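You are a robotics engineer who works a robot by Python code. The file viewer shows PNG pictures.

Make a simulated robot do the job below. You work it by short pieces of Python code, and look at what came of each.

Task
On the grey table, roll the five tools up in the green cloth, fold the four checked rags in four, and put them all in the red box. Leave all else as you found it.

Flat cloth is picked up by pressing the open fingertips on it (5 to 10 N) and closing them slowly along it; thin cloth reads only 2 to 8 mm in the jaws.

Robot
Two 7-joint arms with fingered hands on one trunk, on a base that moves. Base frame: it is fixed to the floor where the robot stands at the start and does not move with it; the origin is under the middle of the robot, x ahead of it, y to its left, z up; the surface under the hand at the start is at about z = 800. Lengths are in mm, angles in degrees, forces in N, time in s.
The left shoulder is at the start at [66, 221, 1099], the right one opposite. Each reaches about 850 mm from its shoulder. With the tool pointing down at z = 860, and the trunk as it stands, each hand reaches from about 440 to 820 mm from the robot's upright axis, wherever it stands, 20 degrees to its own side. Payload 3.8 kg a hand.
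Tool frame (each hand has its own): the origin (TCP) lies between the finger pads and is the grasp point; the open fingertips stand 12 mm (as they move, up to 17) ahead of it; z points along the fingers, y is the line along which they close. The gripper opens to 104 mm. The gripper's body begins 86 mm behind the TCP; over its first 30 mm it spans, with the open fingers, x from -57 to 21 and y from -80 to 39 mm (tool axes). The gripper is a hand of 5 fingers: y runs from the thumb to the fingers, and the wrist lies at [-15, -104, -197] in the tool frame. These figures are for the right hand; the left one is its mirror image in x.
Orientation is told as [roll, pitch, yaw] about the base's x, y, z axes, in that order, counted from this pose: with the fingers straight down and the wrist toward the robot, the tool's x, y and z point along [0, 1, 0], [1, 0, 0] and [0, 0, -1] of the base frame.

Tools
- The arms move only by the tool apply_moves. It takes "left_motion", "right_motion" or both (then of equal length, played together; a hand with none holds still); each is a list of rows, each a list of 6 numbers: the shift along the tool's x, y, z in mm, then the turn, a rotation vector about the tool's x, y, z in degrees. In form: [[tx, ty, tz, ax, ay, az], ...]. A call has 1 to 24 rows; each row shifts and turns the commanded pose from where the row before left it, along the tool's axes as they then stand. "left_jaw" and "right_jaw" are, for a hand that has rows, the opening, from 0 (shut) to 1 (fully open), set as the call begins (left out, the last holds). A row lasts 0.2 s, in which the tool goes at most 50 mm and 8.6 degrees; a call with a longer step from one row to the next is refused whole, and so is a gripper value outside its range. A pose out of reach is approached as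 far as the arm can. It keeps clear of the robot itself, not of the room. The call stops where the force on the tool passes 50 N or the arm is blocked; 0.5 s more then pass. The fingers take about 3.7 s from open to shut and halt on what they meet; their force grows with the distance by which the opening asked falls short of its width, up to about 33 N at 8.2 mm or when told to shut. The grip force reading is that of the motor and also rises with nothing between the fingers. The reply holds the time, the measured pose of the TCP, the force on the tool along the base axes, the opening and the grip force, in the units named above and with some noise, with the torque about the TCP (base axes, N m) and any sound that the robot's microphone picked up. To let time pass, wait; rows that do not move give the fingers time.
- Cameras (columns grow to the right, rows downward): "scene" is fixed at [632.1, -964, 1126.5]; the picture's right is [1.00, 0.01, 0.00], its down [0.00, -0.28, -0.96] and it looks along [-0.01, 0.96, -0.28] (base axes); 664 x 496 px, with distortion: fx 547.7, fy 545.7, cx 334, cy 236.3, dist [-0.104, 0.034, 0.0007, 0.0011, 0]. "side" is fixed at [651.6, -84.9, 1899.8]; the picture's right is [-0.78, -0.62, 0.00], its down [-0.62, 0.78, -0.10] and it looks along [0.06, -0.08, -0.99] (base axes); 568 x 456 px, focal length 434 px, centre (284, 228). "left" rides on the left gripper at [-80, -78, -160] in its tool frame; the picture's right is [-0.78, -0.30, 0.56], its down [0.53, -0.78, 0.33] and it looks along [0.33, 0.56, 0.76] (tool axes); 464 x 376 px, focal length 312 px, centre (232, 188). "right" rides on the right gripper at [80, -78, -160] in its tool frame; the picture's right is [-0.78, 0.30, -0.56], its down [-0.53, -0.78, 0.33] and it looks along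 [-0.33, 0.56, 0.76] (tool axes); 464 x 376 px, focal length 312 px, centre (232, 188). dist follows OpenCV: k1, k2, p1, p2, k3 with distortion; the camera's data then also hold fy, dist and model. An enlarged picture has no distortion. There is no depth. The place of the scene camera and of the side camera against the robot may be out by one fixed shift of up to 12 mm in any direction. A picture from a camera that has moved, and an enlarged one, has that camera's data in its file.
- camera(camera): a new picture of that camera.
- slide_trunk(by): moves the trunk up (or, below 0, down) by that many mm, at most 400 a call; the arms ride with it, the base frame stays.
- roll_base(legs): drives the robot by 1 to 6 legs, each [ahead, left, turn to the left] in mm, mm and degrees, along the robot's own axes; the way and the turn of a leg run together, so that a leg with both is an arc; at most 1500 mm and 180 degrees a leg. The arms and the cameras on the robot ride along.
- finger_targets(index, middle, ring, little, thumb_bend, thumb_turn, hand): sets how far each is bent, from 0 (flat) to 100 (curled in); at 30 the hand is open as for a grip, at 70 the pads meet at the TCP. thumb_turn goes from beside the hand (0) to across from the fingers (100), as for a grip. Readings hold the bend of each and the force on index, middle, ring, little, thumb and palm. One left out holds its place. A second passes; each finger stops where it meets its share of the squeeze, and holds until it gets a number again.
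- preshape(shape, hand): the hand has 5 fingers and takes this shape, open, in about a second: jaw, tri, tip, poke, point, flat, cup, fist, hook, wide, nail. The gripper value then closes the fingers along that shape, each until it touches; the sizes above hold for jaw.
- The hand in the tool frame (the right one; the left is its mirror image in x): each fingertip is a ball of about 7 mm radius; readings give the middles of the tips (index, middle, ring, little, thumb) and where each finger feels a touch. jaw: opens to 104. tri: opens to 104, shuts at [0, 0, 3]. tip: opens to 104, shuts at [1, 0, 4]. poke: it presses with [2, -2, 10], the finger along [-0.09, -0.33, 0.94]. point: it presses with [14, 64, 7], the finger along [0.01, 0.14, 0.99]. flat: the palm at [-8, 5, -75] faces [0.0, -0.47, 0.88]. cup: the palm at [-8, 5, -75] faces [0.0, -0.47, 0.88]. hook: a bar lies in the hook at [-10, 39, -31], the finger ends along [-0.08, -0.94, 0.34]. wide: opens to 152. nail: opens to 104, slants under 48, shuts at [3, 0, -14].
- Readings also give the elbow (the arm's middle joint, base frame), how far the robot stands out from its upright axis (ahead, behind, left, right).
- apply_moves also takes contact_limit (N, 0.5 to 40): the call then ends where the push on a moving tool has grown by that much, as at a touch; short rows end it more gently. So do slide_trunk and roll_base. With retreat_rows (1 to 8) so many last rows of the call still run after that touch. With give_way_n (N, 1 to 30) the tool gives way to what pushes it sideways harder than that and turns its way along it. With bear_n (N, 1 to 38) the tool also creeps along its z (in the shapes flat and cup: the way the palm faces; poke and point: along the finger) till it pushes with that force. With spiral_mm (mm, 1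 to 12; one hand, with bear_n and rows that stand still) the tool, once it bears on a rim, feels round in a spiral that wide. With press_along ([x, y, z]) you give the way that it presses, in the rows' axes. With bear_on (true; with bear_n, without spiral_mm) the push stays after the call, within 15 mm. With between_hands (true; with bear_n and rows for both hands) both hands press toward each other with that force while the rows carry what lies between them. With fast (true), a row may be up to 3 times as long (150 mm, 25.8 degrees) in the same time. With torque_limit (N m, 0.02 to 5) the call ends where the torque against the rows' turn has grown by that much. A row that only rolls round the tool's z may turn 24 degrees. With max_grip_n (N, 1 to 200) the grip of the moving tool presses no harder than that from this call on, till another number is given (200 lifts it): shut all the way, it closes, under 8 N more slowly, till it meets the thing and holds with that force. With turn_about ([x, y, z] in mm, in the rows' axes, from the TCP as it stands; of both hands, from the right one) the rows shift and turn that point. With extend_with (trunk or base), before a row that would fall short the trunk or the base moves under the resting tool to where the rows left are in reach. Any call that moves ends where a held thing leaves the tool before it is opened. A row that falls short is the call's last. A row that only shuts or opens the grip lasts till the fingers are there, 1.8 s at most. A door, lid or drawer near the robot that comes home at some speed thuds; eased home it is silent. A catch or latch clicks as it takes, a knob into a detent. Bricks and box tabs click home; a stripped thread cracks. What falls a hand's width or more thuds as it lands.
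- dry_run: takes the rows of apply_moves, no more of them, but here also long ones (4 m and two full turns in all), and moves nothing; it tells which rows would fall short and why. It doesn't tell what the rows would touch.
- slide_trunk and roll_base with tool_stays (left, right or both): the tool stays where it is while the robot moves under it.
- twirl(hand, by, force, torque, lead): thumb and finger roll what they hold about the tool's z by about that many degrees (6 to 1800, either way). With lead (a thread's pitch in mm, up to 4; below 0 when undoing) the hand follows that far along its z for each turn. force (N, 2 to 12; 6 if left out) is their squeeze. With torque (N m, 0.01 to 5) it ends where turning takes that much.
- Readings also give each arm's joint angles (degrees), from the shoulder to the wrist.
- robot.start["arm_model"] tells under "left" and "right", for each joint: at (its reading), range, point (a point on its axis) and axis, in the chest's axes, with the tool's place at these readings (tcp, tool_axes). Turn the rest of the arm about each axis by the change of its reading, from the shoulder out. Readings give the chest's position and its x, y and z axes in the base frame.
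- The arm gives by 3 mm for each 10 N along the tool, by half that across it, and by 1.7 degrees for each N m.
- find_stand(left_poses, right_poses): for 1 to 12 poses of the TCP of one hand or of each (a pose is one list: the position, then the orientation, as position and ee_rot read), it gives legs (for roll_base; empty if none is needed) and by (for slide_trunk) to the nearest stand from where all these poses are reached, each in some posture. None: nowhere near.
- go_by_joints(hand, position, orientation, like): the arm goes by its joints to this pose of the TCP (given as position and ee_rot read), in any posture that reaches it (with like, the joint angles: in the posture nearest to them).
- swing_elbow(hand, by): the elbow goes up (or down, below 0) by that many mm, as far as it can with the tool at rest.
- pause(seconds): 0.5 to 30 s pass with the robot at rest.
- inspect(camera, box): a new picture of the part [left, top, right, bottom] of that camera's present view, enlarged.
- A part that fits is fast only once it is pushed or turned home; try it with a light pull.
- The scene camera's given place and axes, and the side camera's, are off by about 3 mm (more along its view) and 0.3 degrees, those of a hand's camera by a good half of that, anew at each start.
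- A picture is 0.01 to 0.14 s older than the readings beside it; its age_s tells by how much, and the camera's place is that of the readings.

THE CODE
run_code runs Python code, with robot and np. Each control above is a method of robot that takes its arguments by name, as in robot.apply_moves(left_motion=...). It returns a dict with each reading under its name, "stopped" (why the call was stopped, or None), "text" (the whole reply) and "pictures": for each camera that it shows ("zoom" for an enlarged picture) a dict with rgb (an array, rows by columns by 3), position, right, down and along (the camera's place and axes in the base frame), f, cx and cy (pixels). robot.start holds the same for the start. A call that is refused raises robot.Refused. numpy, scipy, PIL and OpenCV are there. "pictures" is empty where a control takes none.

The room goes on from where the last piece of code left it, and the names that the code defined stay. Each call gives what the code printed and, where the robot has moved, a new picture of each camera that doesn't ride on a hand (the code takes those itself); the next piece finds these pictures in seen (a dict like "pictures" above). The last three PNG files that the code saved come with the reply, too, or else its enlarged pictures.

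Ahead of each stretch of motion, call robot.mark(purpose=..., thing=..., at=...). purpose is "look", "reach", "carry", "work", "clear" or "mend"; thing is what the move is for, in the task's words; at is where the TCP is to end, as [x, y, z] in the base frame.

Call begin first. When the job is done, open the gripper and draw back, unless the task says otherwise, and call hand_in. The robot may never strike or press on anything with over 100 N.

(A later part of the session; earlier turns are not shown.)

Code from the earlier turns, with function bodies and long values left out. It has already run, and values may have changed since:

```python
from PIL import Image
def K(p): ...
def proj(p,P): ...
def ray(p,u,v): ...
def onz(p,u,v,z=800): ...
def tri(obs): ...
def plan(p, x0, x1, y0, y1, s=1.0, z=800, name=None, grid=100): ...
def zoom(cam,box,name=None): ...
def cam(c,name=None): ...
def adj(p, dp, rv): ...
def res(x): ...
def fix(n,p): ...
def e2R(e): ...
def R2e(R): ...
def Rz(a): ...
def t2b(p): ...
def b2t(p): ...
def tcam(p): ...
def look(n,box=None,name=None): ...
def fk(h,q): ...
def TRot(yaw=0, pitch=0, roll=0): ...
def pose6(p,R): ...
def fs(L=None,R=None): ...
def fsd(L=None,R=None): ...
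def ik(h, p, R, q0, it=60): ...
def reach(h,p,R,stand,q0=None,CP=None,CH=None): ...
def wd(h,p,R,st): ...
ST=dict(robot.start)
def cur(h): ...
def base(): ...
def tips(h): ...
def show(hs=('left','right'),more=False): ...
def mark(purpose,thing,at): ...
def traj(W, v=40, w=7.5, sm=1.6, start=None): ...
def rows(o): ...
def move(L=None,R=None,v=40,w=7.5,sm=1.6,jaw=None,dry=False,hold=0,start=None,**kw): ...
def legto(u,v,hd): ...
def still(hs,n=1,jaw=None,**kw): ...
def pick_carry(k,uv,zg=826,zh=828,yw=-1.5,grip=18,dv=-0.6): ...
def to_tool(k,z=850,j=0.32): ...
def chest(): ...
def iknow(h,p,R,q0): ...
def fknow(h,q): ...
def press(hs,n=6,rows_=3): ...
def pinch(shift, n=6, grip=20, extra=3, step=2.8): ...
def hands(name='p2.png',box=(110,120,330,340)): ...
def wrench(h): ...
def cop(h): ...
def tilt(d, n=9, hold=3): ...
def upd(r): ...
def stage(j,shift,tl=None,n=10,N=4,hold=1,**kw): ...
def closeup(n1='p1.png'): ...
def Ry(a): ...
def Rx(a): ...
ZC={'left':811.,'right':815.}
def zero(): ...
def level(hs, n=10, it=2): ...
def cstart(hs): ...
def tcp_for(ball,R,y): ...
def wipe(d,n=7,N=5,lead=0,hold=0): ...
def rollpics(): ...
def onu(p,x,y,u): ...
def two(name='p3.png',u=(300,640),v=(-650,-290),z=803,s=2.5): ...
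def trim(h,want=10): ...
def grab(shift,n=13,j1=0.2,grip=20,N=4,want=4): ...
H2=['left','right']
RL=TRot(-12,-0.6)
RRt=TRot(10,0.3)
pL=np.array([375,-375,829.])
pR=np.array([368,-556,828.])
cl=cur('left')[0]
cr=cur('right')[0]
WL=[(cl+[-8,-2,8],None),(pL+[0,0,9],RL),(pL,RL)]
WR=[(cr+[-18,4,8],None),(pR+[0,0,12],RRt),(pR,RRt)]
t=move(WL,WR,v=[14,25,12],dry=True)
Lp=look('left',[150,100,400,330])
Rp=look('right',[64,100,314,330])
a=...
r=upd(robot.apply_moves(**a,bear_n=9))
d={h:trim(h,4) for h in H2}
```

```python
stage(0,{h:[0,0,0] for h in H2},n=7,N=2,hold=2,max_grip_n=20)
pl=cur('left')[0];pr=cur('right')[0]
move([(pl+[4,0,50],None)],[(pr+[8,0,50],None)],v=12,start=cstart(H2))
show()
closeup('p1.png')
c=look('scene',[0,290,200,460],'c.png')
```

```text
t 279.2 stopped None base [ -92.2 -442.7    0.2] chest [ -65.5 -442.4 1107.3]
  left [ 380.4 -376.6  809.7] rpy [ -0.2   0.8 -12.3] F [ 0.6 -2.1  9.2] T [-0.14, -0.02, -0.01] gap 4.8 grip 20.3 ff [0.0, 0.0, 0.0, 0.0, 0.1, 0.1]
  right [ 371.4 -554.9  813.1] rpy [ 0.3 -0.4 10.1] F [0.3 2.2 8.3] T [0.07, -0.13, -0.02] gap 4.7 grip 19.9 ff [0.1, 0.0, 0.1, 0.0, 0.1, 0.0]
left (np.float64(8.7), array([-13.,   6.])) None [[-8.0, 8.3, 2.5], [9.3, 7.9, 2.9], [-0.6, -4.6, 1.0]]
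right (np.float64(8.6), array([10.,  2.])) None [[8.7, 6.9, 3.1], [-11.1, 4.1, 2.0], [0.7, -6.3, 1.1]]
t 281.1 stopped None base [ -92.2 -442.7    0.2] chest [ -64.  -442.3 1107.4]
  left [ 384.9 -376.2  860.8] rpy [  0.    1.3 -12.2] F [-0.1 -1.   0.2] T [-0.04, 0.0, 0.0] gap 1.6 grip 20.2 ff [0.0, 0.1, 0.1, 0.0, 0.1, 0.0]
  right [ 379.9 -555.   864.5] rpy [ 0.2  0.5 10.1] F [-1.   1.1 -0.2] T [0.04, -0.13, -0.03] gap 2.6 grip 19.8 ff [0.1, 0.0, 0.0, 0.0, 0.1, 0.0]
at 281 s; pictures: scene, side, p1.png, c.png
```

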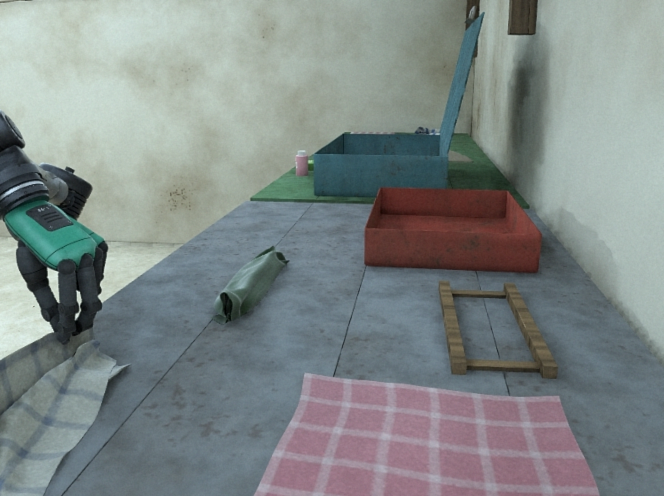

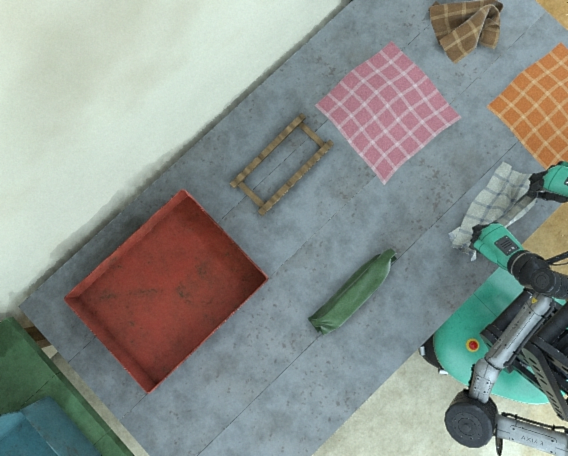

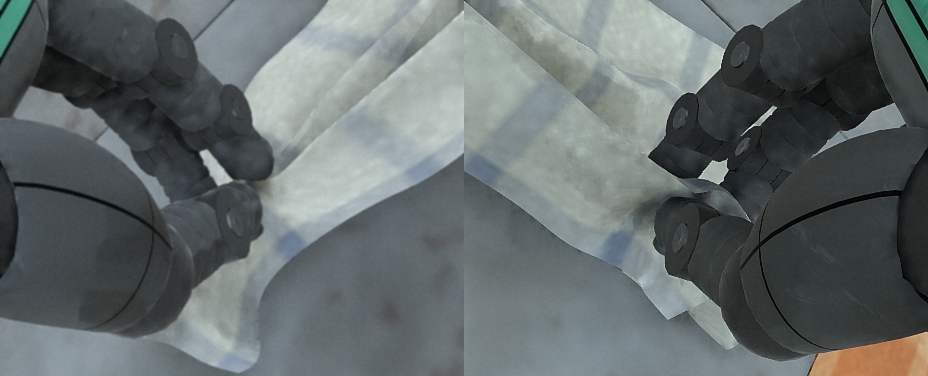

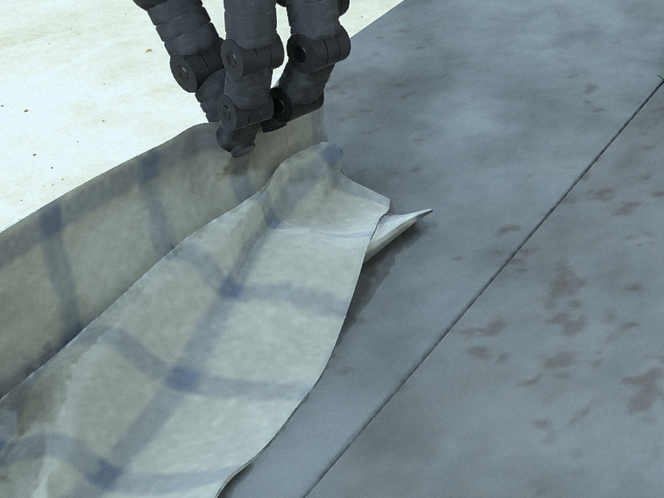

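```python
pl=cur('left')[0];pr=cur('right')[0]
WL=[([400,-376.5,960],None),([470,-376.5,1055],None),([560,-376.5,1058],None)]
WR=[([402,-555,964],None),([476,-555,1059],None),([567,-555,1062],None)]
t=move(WL,WR,v=[22,25,22],dry=True)
if 'every row' in t:
    mark('mend','white checked rag',[560,-376,1058])
    move(WL,WR,v=[22,25,22],sm=2.5,hold=2)
show()
c=look('scene',[0,60,400,496],'c.png')
Lp=look('left');Rp=look('right')
Image.fromarray(np.hstack([Lp['rgb'],Rp['rgb']])).save('h.png')
```

```text
16 rows: ['every row is in reach']
t 285.3 stopped None base [ -92.2 -442.7    0.2] chest [ -63.8 -442.4 1107. ]
  left [ 559.9 -376.  1057.3] rpy [ -0.1   1.3 -12.1] F [ 0.  -0.9  0.4] T [-0.06, 0.01, -0.01] gap 1.4 grip 20.1 ff [0.0, 0.0, 0.0, 0.0, 0.0, 0.0]
  right [ 567.  -555.5 1062.2] rpy [0.  0.3 9.8] F [-1.2  1.2 -0.7] T [0.02, -0.17, -0.04] gap 0.0 grip 20.1 ff [0.0, 0.0, 0.1, 0.0, 0.0, 0.0]
at 286 s; pictures: scene, side, c.png, h.png
```

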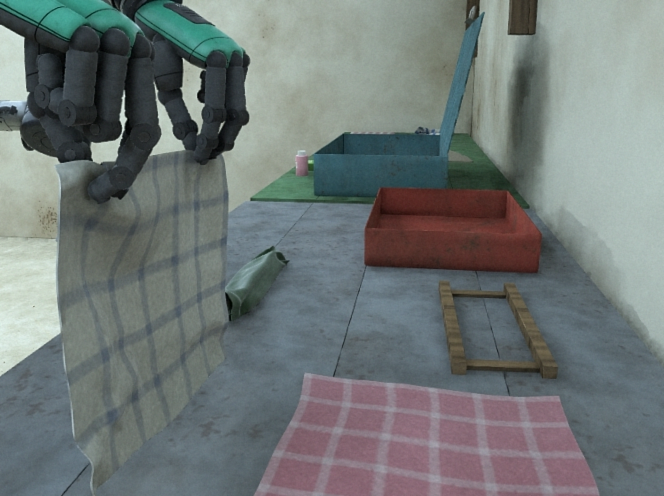

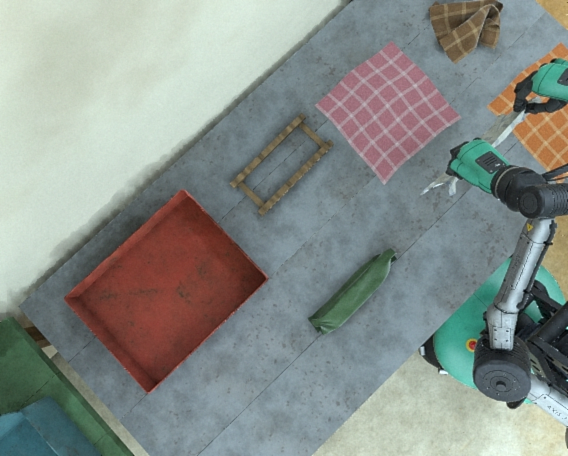

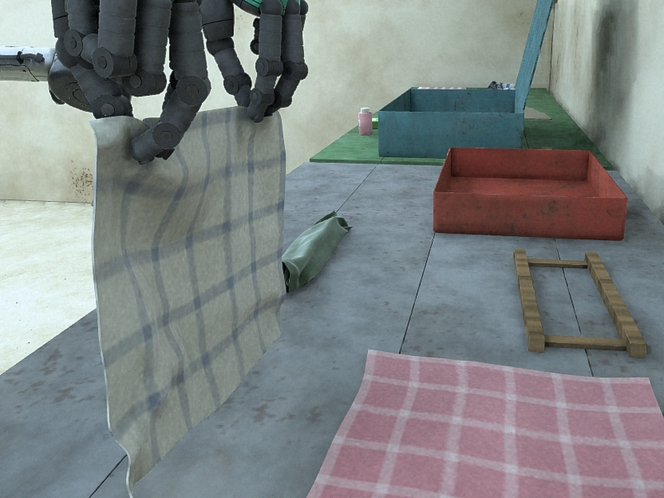

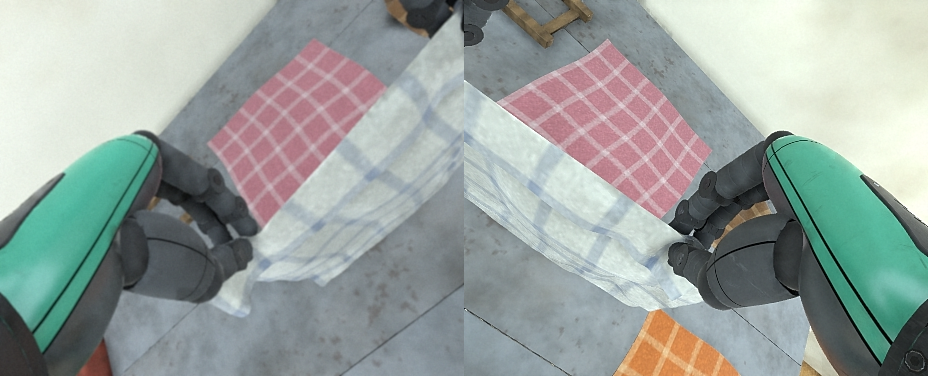

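```python
P=[(552,1032),(362,850),(347,826),(346,815)]
WL=[([u-3,-376.2,z],None) for u,z in P]; WR=[([u+4,-555.3,z+4],None) for u,z in P]
mark('mend','white checked rag',[343,-376,815])
move(WL,WR,v=[20,25,15,8],sm=2)
show()
c=look('scene',[0,280,300,496],'c.png')
p=look('side',[385,105,560,285])
plan(p,280,640,-680,-280,2.2,z=803,name='w0p.png',grid=50)
closeup('p1.png')
```

```text
t 289.4 stopped None base [ -92.2 -442.7    0.2] chest [ -63.9 -442.4 1107.5]
  left [ 343.3 -375.8  815.4] rpy [  0.1   1.3 -12.2] F [-0.  -1.3  0.9] T [-0.08, 0.01, 0.0] gap 1.4 grip 20.3 ff [0.1, 0.0, 0.1, 0.0, 0.1, 0.0]
  right [ 349.4 -556.3  820.1] rpy [ 0.1  0.5 10. ] F [-1.2  2.   0. ] T [0.02, -0.2, -0.05] gap 0.0 grip 20.3 ff [0.1, 0.1, 0.1, 0.0, 0.0, 0.0]
at 291 s; pictures: scene, side, c.png, w0p.png, p1.png
```

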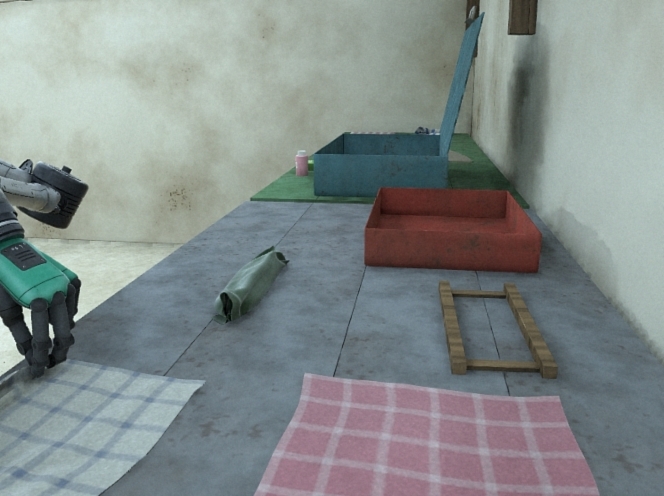

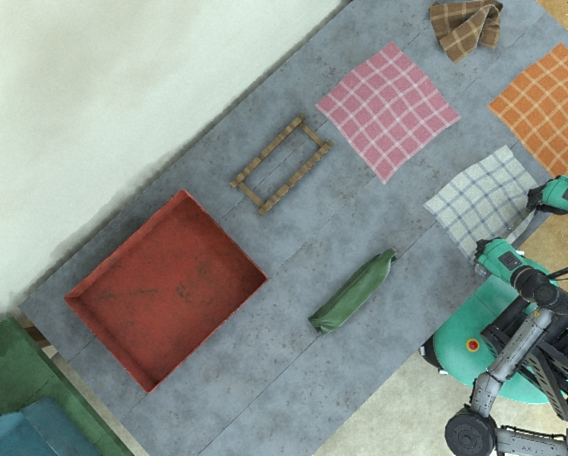

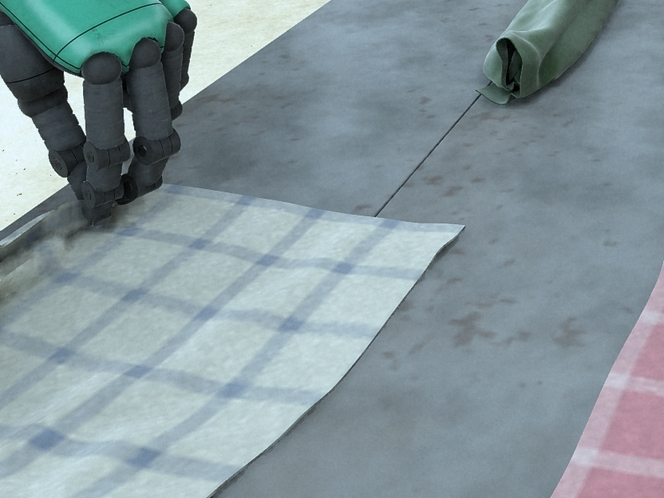

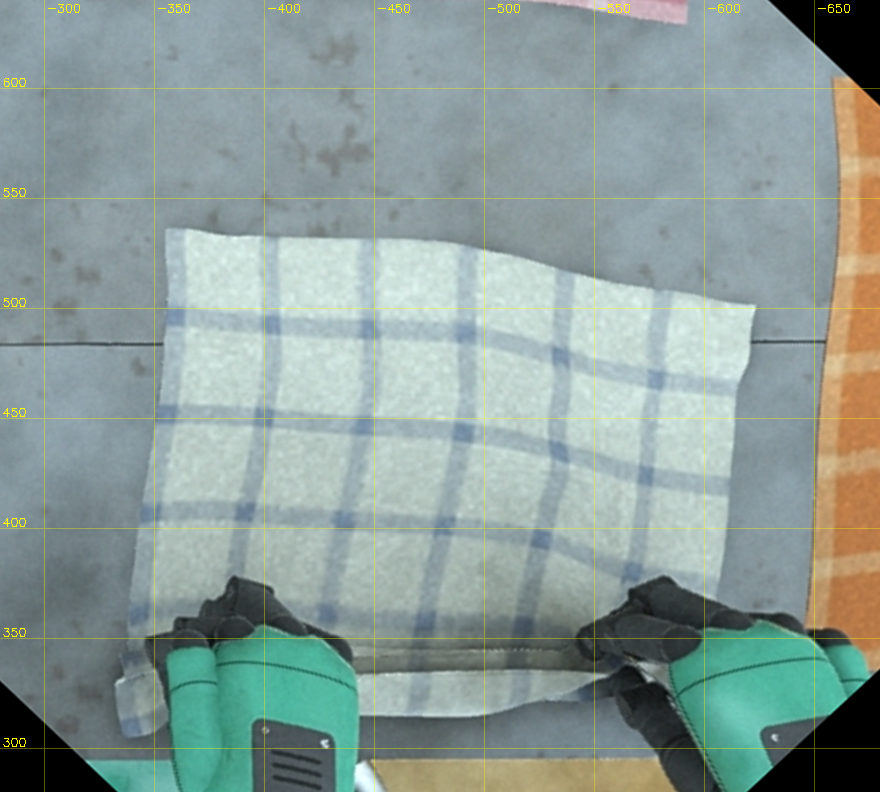

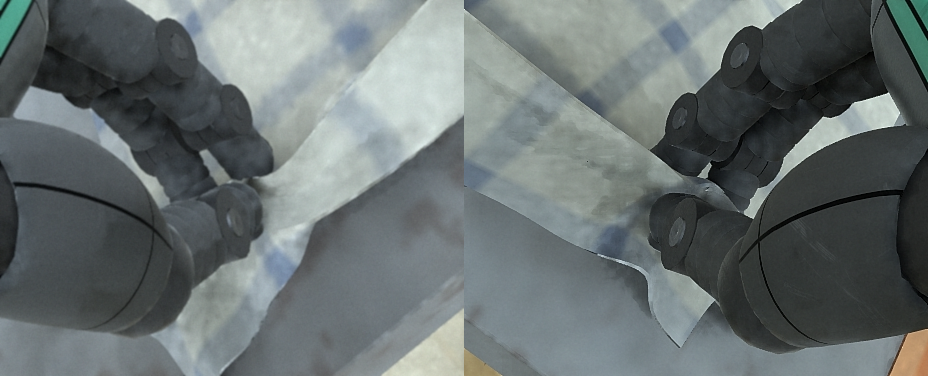

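```python
WL=[([318,-375,817],None)]; WR=[([308,-555,821],None)]
t=move(WL,WR,v=14,dry=True)
if 'every row' in t:
    move(WL,WR,v=14)
show(more=True)
p=look('side',[385,105,560,285])
plan(p,260,600,-680,-280,2.2,z=803,name='w0p.png',grid=50)
closeup('p1.png')
two('p3.png',u=(280,540))
```

```text
5 rows: ['every row is in reach']
t 292.7 stopped None base [ -92.2 -442.7    0.2] chest [ -64.1 -442.4 1107.5]
  left [ 317.2 -374.8  817.9] rpy [  0.1   1.3 -12.2] F [ 0.  -1.   0.5] T [-0.07, 0.03, -0.01] gap 1.4 grip 20.3 ff [0.1, 0.0, 0.0, 0.0, 0.0, 0.0]
    tips [[-10.5, 7.3, 4.1], [8.8, 5.9, 3.2], [25.1, -4.8, -64.6], [37.2, -4.6, -70.3], [-1.0, -4.3, 0.7]] q [51.2, 44.2, -60.2, 136.2, 27.4, -90.5, 60.2] elbow [128.3 -35.  935.1]
  right [ 307.7 -554.6  820. ] rpy [ 0.1  0.5 10. ] F [-0.2  1.6 -0.2] T [0.01, -0.1, -0.04] gap 0.0 grip 19.9 ff [0.0, 0.0, 0.0, 0.0, 0.1, 0.0]
    tips [[8.6, 5.9, 3.6], [-8.3, 3.5, 3.0], [-25.1, -3.7, -64.4], [-36.6, -4.5, -70.3], [2.1, -6.1, 2.8]] q [42.6, 54.6, -51.7, 142.5, 28.2, -86.9, 59.8] elbow [  91.5 -887.1  949.1]
at 294 s; pictures: scene, side, w0p.png, p1.png, p3.png
```

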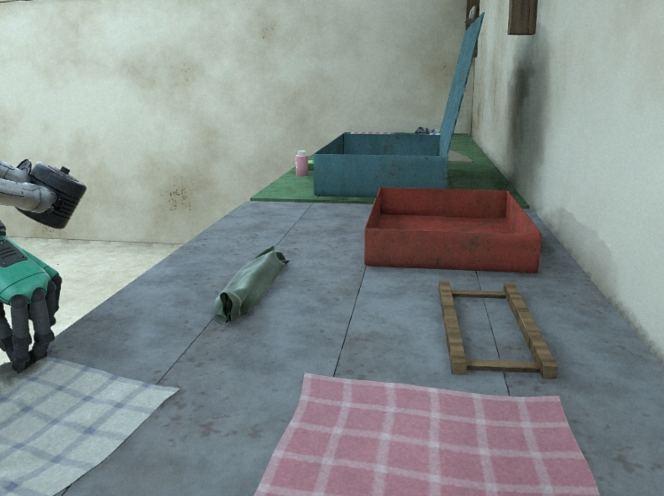

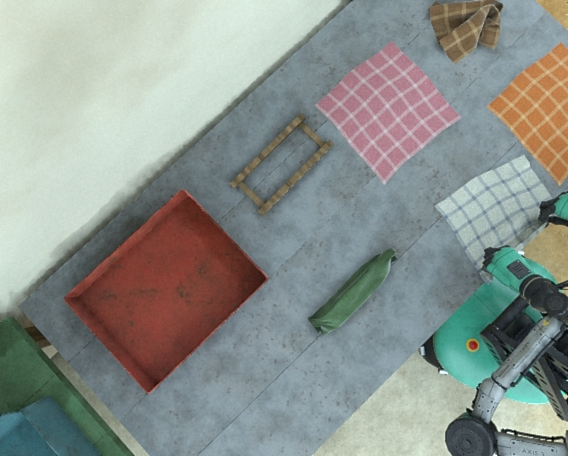

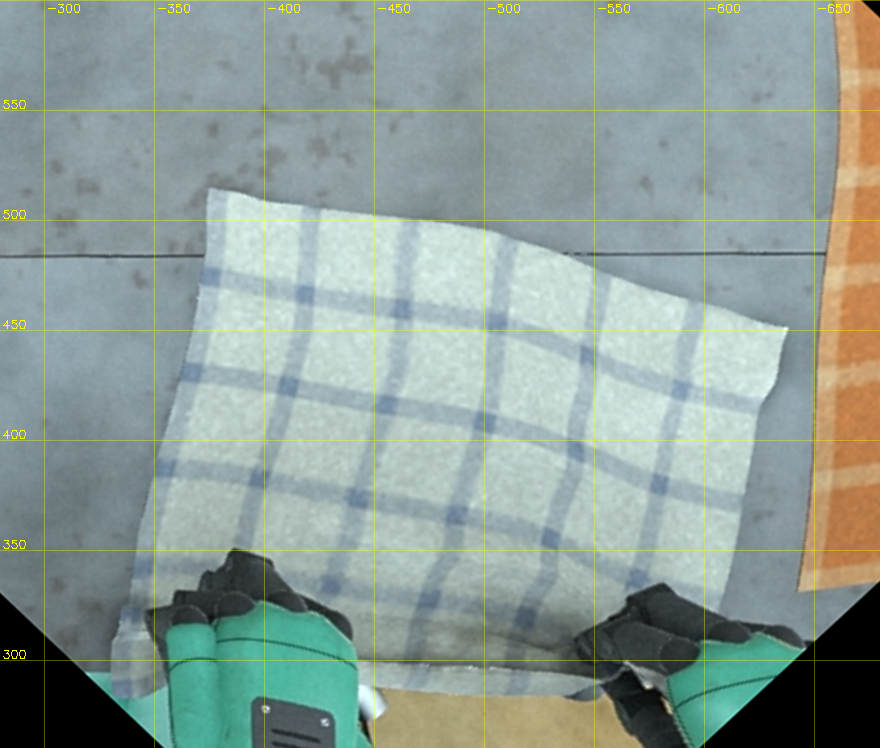

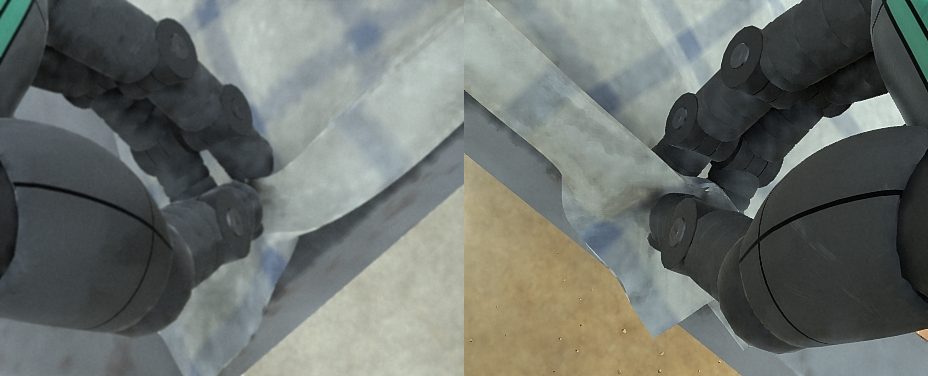

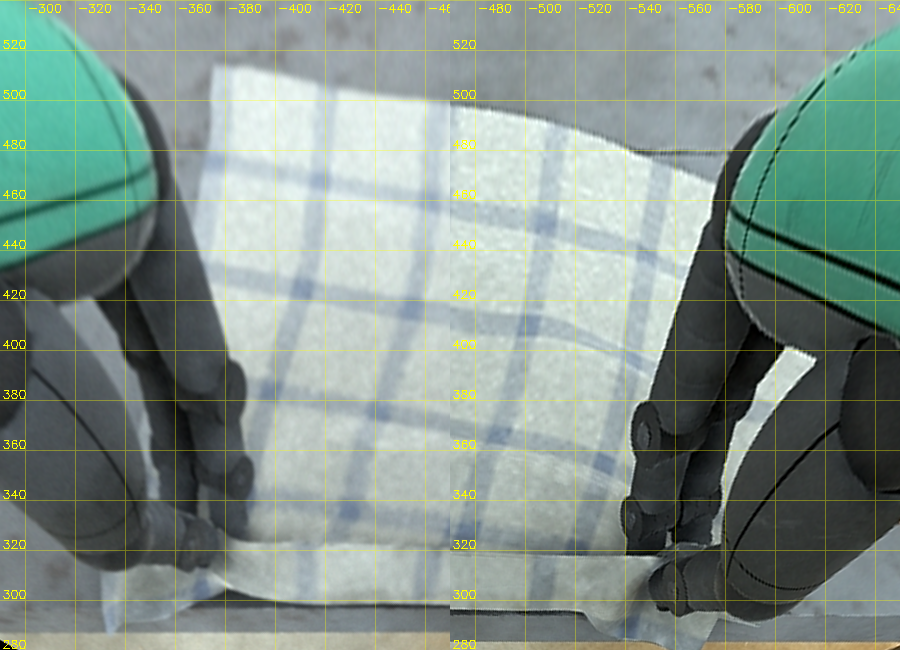

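```python
mark('mend','white checked rag',[345,-375,814])
move([([345,-374,814],None)],[([358,-552,818],None)],v=12)
show()
p=look('side',[385,105,560,285])
plan(p,260,640,-680,-280,2.2,z=803,name='w0p.png',grid=50)
c=look('scene',[0,280,300,496],'c.png')
closeup('p1.png')
```

```text
t 295.0 stopped None base [ -92.2 -442.7    0.2] chest [ -64.2 -442.4 1107.5]
  left [ 345.2 -374.   813.3] rpy [  0.1   1.3 -12.2] F [ 0.1 -1.1  0.6] T [-0.03, 0.04, 0.01] gap 1.4 grip 19.7 ff [0.1, 0.0, 0.1, 0.0, 0.0, 0.0]
  right [ 357.4 -552.4  818.7] rpy [ 0.1  0.6 10. ] F [-1.3  1.3  0.3] T [0.01, -0.15, -0.05] gap 0.0 grip 20.0 ff [0.1, 0.0, 0.0, 0.1, 0.0, 0.0]
at 295 s; pictures: scene, side, w0p.png, c.png, p1.png
```

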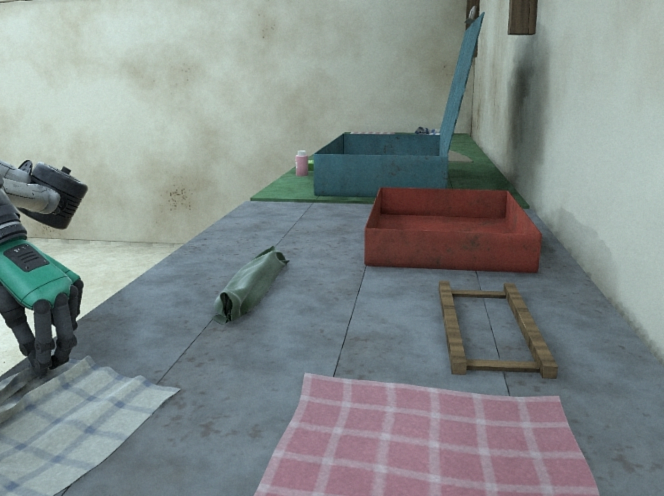

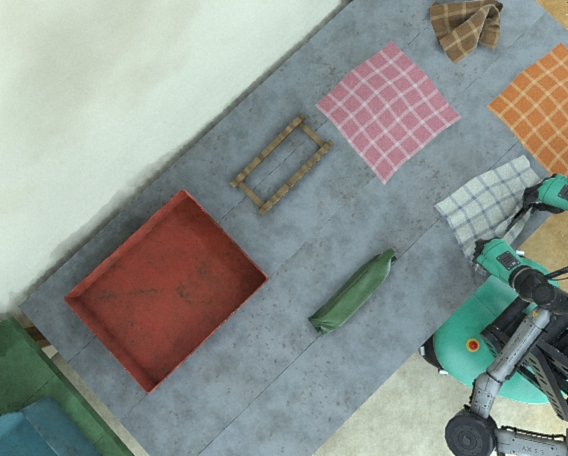

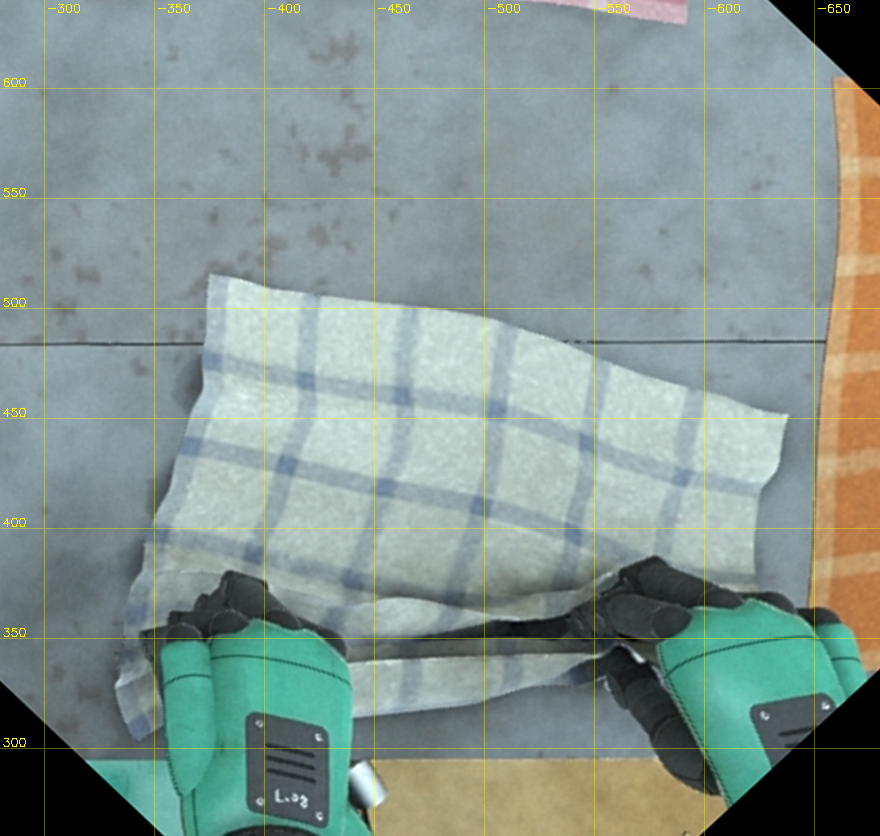

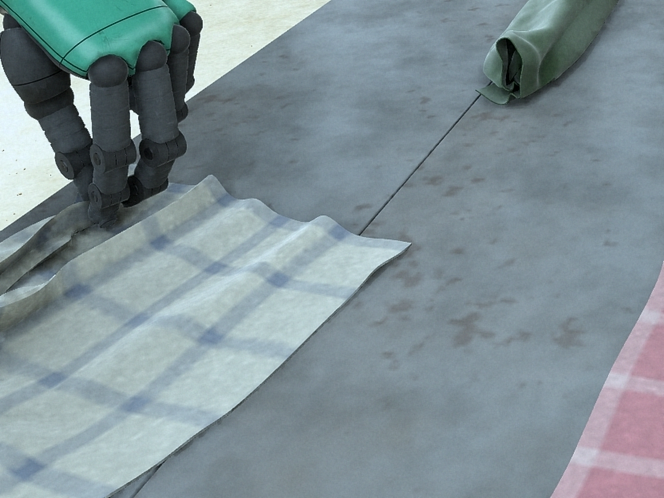

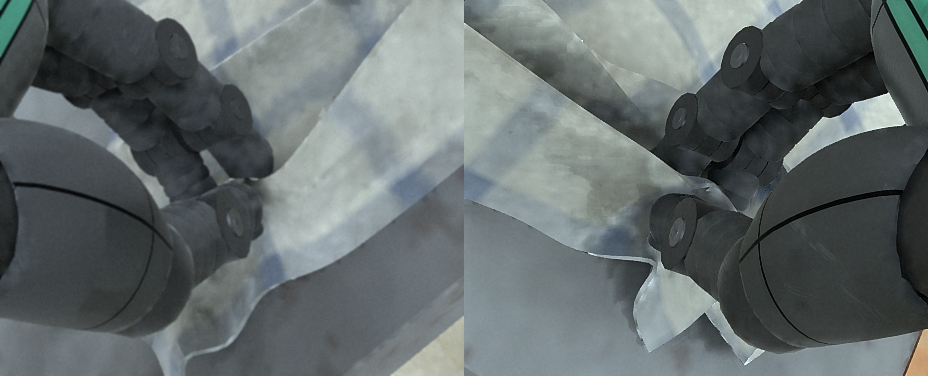

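```python
P=[(372,935),(490,1040),(632,1046)]
WL=[([u-4,-375.5,z],None) for u,z in P]; WR=[([u+5,-554.3,z+3],None) for u,z in P]
t=move(WL,WR,v=[24,28,25],dry=True)
if 'every row' in t:
    mark('mend','white checked rag',[628,-376,1046])
    move(WL,WR,v=[24,28,25],sm=2.5,hold=1)
show()
c=look('scene',[100,100,400,496],'c.png')
```

```text
18 rows: ['every row is in reach']
t 299.2 stopped None base [ -92.2 -442.7    0.2] chest [ -63.9 -442.4 1106.6]
  left [ 628.1 -374.7 1045.7] rpy [ -0.1   1.4 -12.2] F [-0.5 -1.1  0.4] T [-0.03, -0.05, 0.02] gap 1.4 grip 20.2 ff [0.1, 0.1, 0.0, 0.1, 0.0, 0.1]
  right [ 636.2 -554.3 1049.5] rpy [0.1 0.5 9.8] F [-1.3  1.5 -0.5] T [0.01, -0.18, -0.05] gap 0.0 grip 20.1 ff [0.0, 0.0, 0.0, 0.0, 0.0, 0.0]
at 300 s; pictures: scene, side, c.png
```

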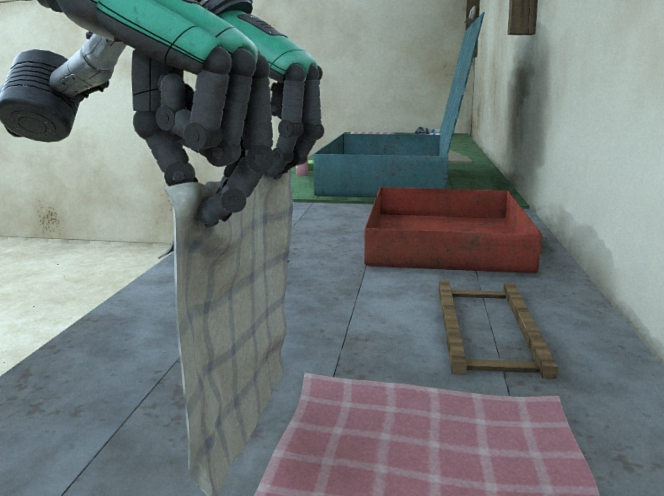

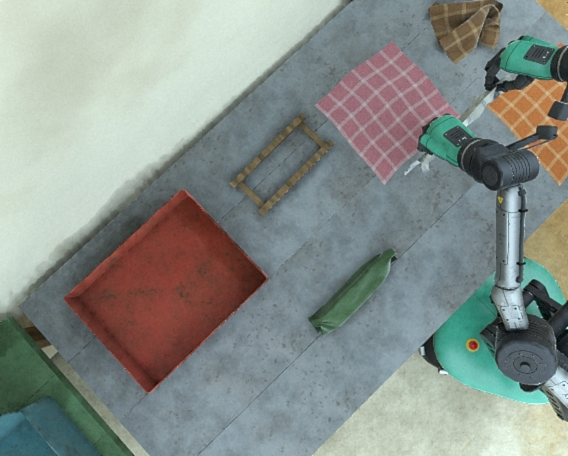

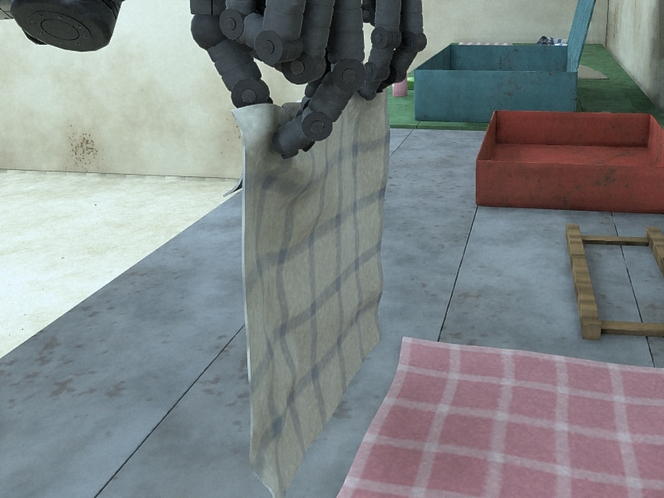

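```python
def onv(p,x,y,v):
    d=ray(p,x,y); o=np.array(p['position']); return o+d*(v-o[1])/d[1]
print('L bottom',onv(c,379,340,-330),'L top',onv(c,387,92,-330))
print('R bottom',onv(c,276,497,-598),'R top',onv(c,236,110,-598))
for y in (215,300,372,440): print(onv(c,248,y,-598))
```

```text
L bottom [ 619.2 -330.   803.3] L top [ 632.8 -330.  1033.1]
R bottom [ 633.7 -598.   871.2] R top [ 630.9 -598.  1068.8]
[ 632.1 -598.  1021.8]
[ 628.4 -598.   980.2]
[ 625.1 -598.   942.1]
[ 621.7 -598.   903.6]
at 300 s; pictures: none, as the robot has not moved
```

```python
PL=[(596,1024),(420,882),(352,828),(342,816)]; PR=[(610,1008),(445,874),(378,829),(368,820)]
WL=[];WR=[]
for (a,b),(c_,d) in zip(PL,PR):
    dv=np.sqrt(179.3**2-(c_-a)**2-(d-4-b)**2)
    WL.append(([a,-462+dv/2,b],None)); WR.append(([c_,-462-dv/2,d],None))
mark('mend','white checked rag',WL[-1][0])
move(WL,WR,v=[20,24,18,10],sm=2)
show()
p=look('side',[385,105,560,285])
plan(p,260,640,-680,-280,2.2,z=803,name='w0p.png',grid=50)
c=look('scene',[0,280,300,496],'c.png')
closeup('p1.png')
```

```text
t 305.2 stopped None base [ -92.2 -442.7    0.2] chest [ -64.3 -442.4 1106.7]
  left [ 342.2 -373.3  814.6] rpy [  0.1   1.4 -12.2] F [ 0.4 -1.2  0.6] T [-0.08, 0.01, 0.0] gap 1.2 grip 19.8 ff [0.1, 0.1, 0.0, 0.1, 0.1, 0.0]
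  right [ 368.9 -551.2  819.8] rpy [ 0.2  0.5 10. ] F [-0.9  1.7 -0.5] T [0.02, -0.11, -0.04] gap 0.0 grip 19.9 ff [0.0, 0.0, 0.0, 0.0, 0.1, 0.0]
at 305 s; pictures: scene, side, w0p.png, c.png, p1.png
```

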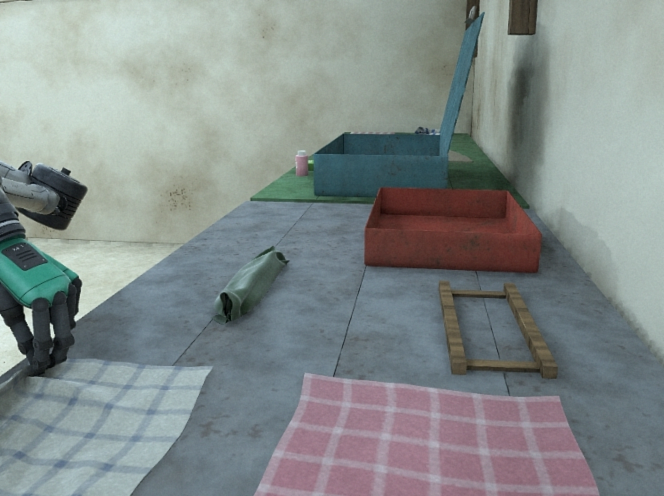

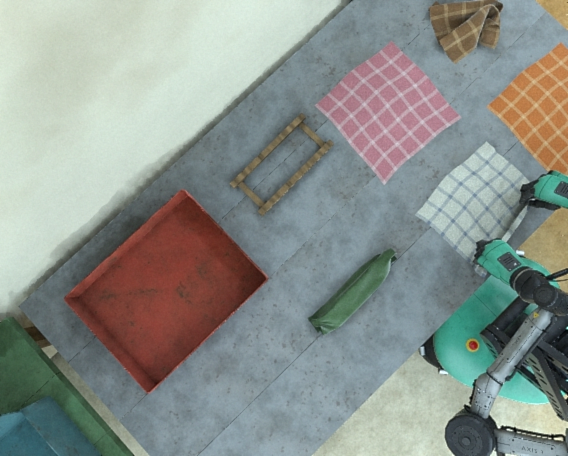

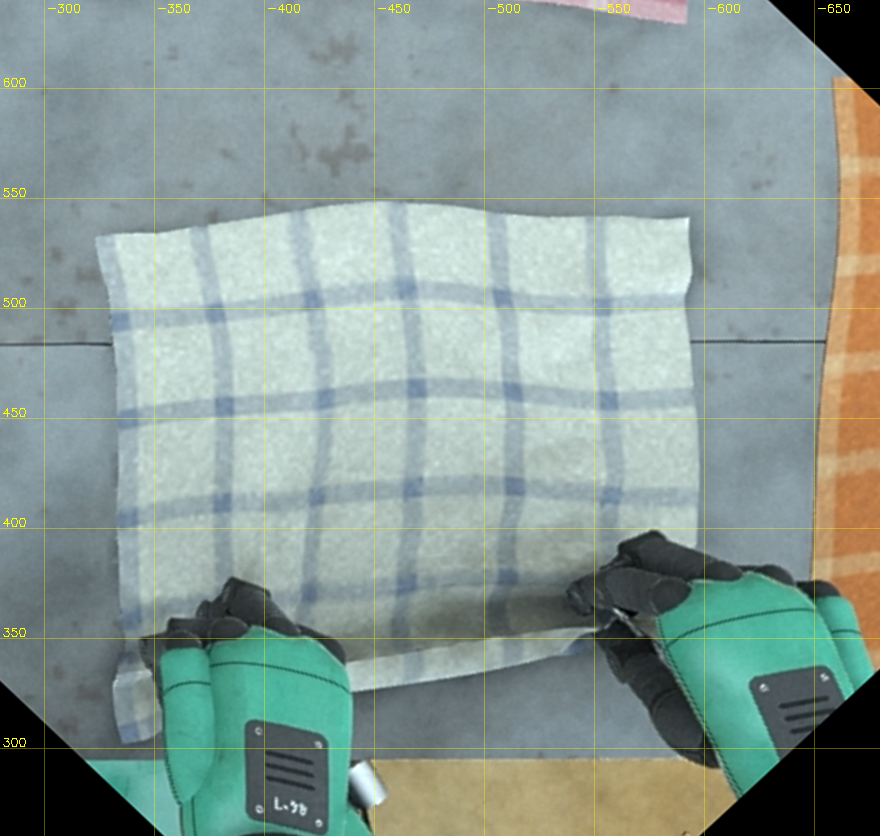

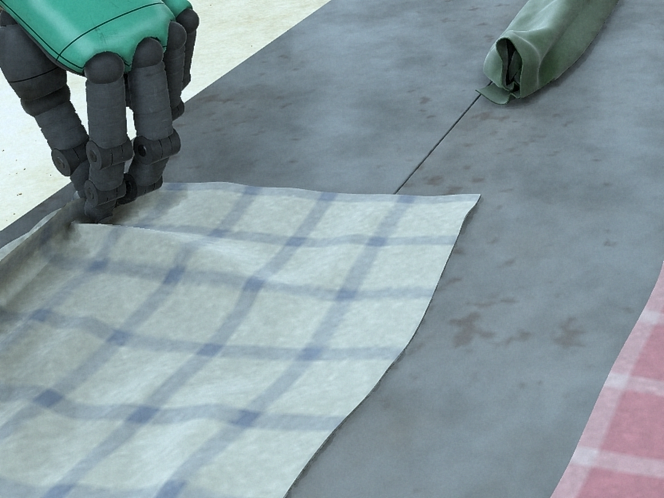

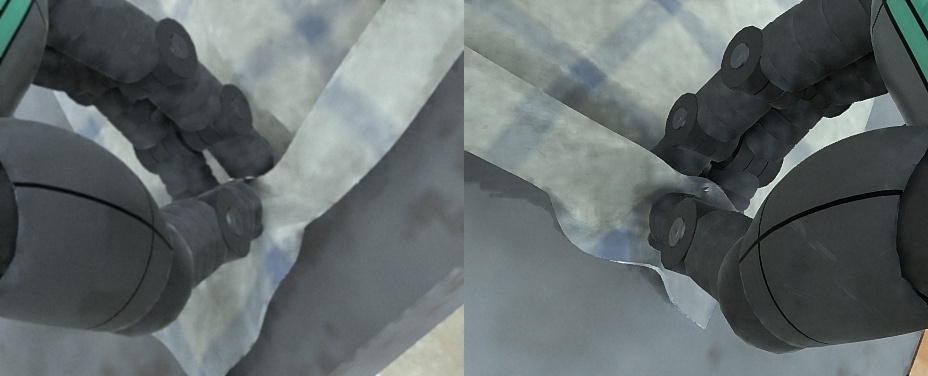

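```python
mark('clear','white checked rag',[325,-372,812])
move([([332,-372,811.5],None),([322,-371,811.5],None)],[([358,-552,815.5],None),([346,-554,815.5],None)],v=[4,4],sm=1,jaw=0.48)
show()
closeup('p1.png')
RL=TRot(-6,-0.8); RRt=TRot(6,-0.2)
pL=np.array([402,-363,836.]); pR=np.array([410,-565,840.])
mark('reach','white checked rag',pL)
move([([326,-370,848],None),(pL+[-10,0,12],RL),(pL,RL)],[([350,-555,853],None),(pR+[-10,0,13],RRt),(pR,RRt)],v=[16,25,12])
zero();show()
two('p3.png',u=(280,570),v=(-630,-300))
c=look('scene',[0,280,300,496],'c.png')
p=look('side',[385,105,560,285])
plan(p,260,640,-680,-280,2.2,z=803,name='w0p.png',grid=50)
```

```text
t 307.0 stopped None base [ -92.2 -442.7    0.2] chest [ -64.4 -442.5 1107.1]
  left [ 322.2 -370.3  811.6] rpy [  0.1   1.3 -12.2] F [0.1 0.4 0.4] T [-0.05, 0.04, -0.03] gap 50.8 grip 0.0 ff [0.0, 0.0, 0.0, 0.0, 0.1, 0.0]
  right [ 345.8 -554.4  815.3] rpy [ 0.1  0.5 10. ] F [-0.8  0.2 -0.2] T [-0.0, -0.12, -0.05] gap 50.7 grip 0.2 ff [0.1, 0.0, 0.0, 0.1, 0.0, 0.0]
t 309.1 stopped None base [ -92.2 -442.7    0.2] chest [ -64.4 -442.4 1107.1]
  left [ 401.9 -363.6  836.4] rpy [-0.3  0.8 -6.1] F [0.  0.6 0.6] T [-0.07, 0.03, -0.03] gap 50.3 grip 0.0 ff [0.0, 0.0, 0.0, 0.1, 0.1, 0.1]
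  right [ 409.9 -565.4  839.5] rpy [-0.2  0.1  6.1] F [-0.5  0.2 -0.3] T [-0.02, -0.08, -0.03] gap 50.6 grip 0.1 ff [0.0, 0.0, 0.1, 0.1, 0.0, 0.0]
at 309 s; pictures: scene, side, p3.png, c.png, w0p.png
```

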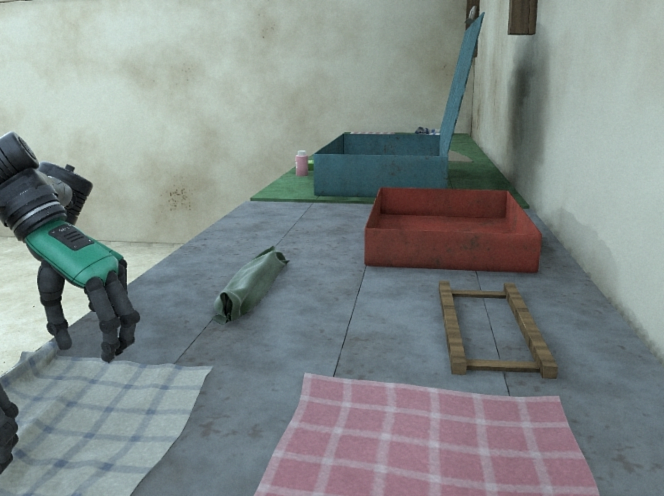

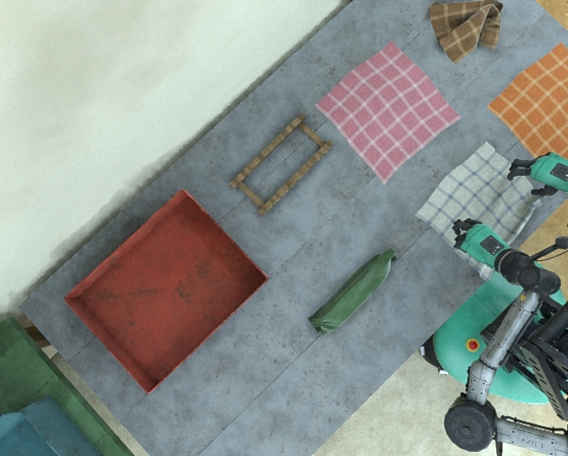

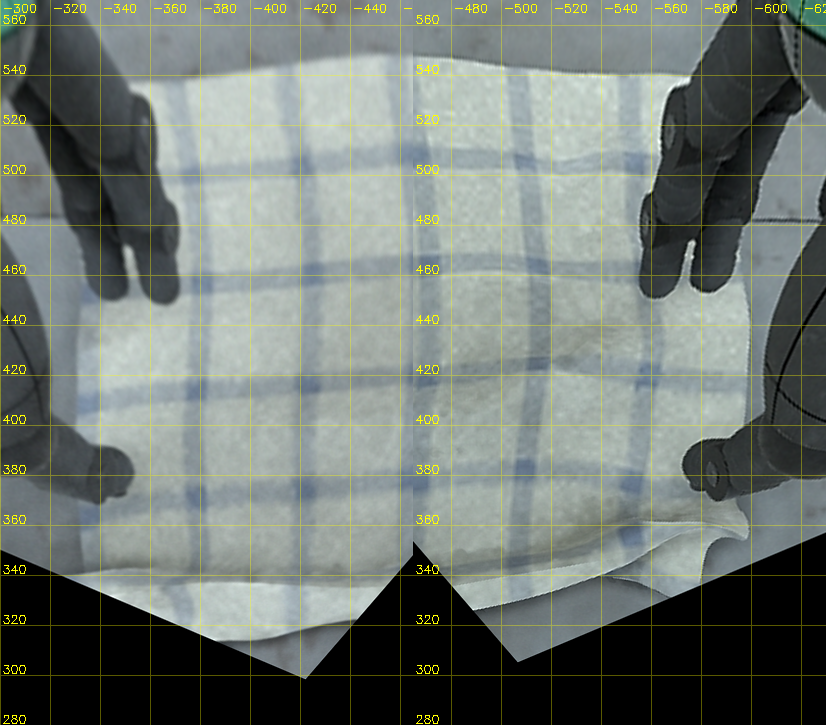

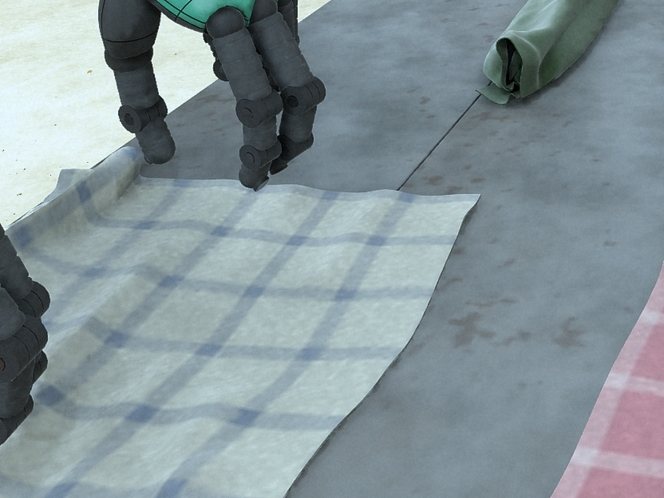

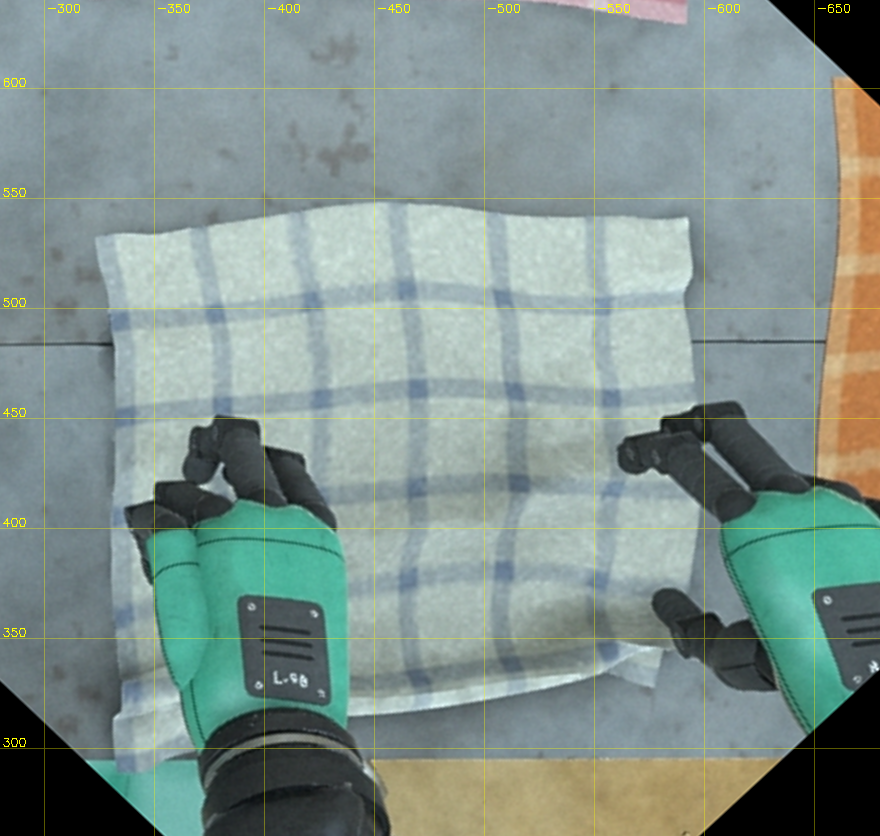

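```python
def land(T,n=10,rows_=3,hold=3):
    a={}
    for h,p in T.items():
        d=np.array([p[0],p[1],ZC[h]+1.5])-cur(h)[0]
        a[h+'_motion']=[[float(x) for x in np.r_[cur(h)[1].T@d/rows_,0,0,0]]]*rows_+[[0]*6]*hold
    r=upd(robot.apply_moves(**a,bear_n=n))
    if r['stopped']: print('STOPPED:',r['stopped'])
    show(list(T))
    for h in T: print(h,cop(h),tips(h)[[0,1,4]].round(1).tolist())
mark('reach','white checked rag',[405,-363,811])
land({'left':[405,-363],'right':[411,-565]},n=9)
closeup('p1.png')
two('p3.png',u=(320,570),v=(-630,-300))
```

```text
t 310.9 stopped None base [ -92.2 -442.7    0.2] chest [ -66.1 -442.2 1107. ]
  left [ 404.6 -362.8  810.4] rpy [-0.3  0.3 -6.1] F [-0.6  1.2 10.5] T [-0.02, 0.01, -0.03] gap 50.1 grip 0.0 ff [0.1, 0.1, 0.0, 0.0, 0.1, 0.1]
  right [ 411.1 -564.7  814.2] rpy [-0.3 -0.1  6. ] F [-1.  -0.8 10.2] T [-0.09, -0.01, -0.06] gap 50.1 grip 0.0 ff [0.0, 0.0, 0.0, 0.1, 0.1, 0.0]
left (np.float64(9.9), array([6., 2.])) [[435.5, -375.2, 806.3], [436.8, -356.8, 806.3], [370.4, -358.5, 807.8]]
right (np.float64(10.5), array([-6., -7.])) [[441.6, -552.8, 810.4], [444.2, -568.7, 810.8], [378.2, -567.7, 811.2]]
at 311 s; pictures: scene, side, p1.png, p3.png
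```

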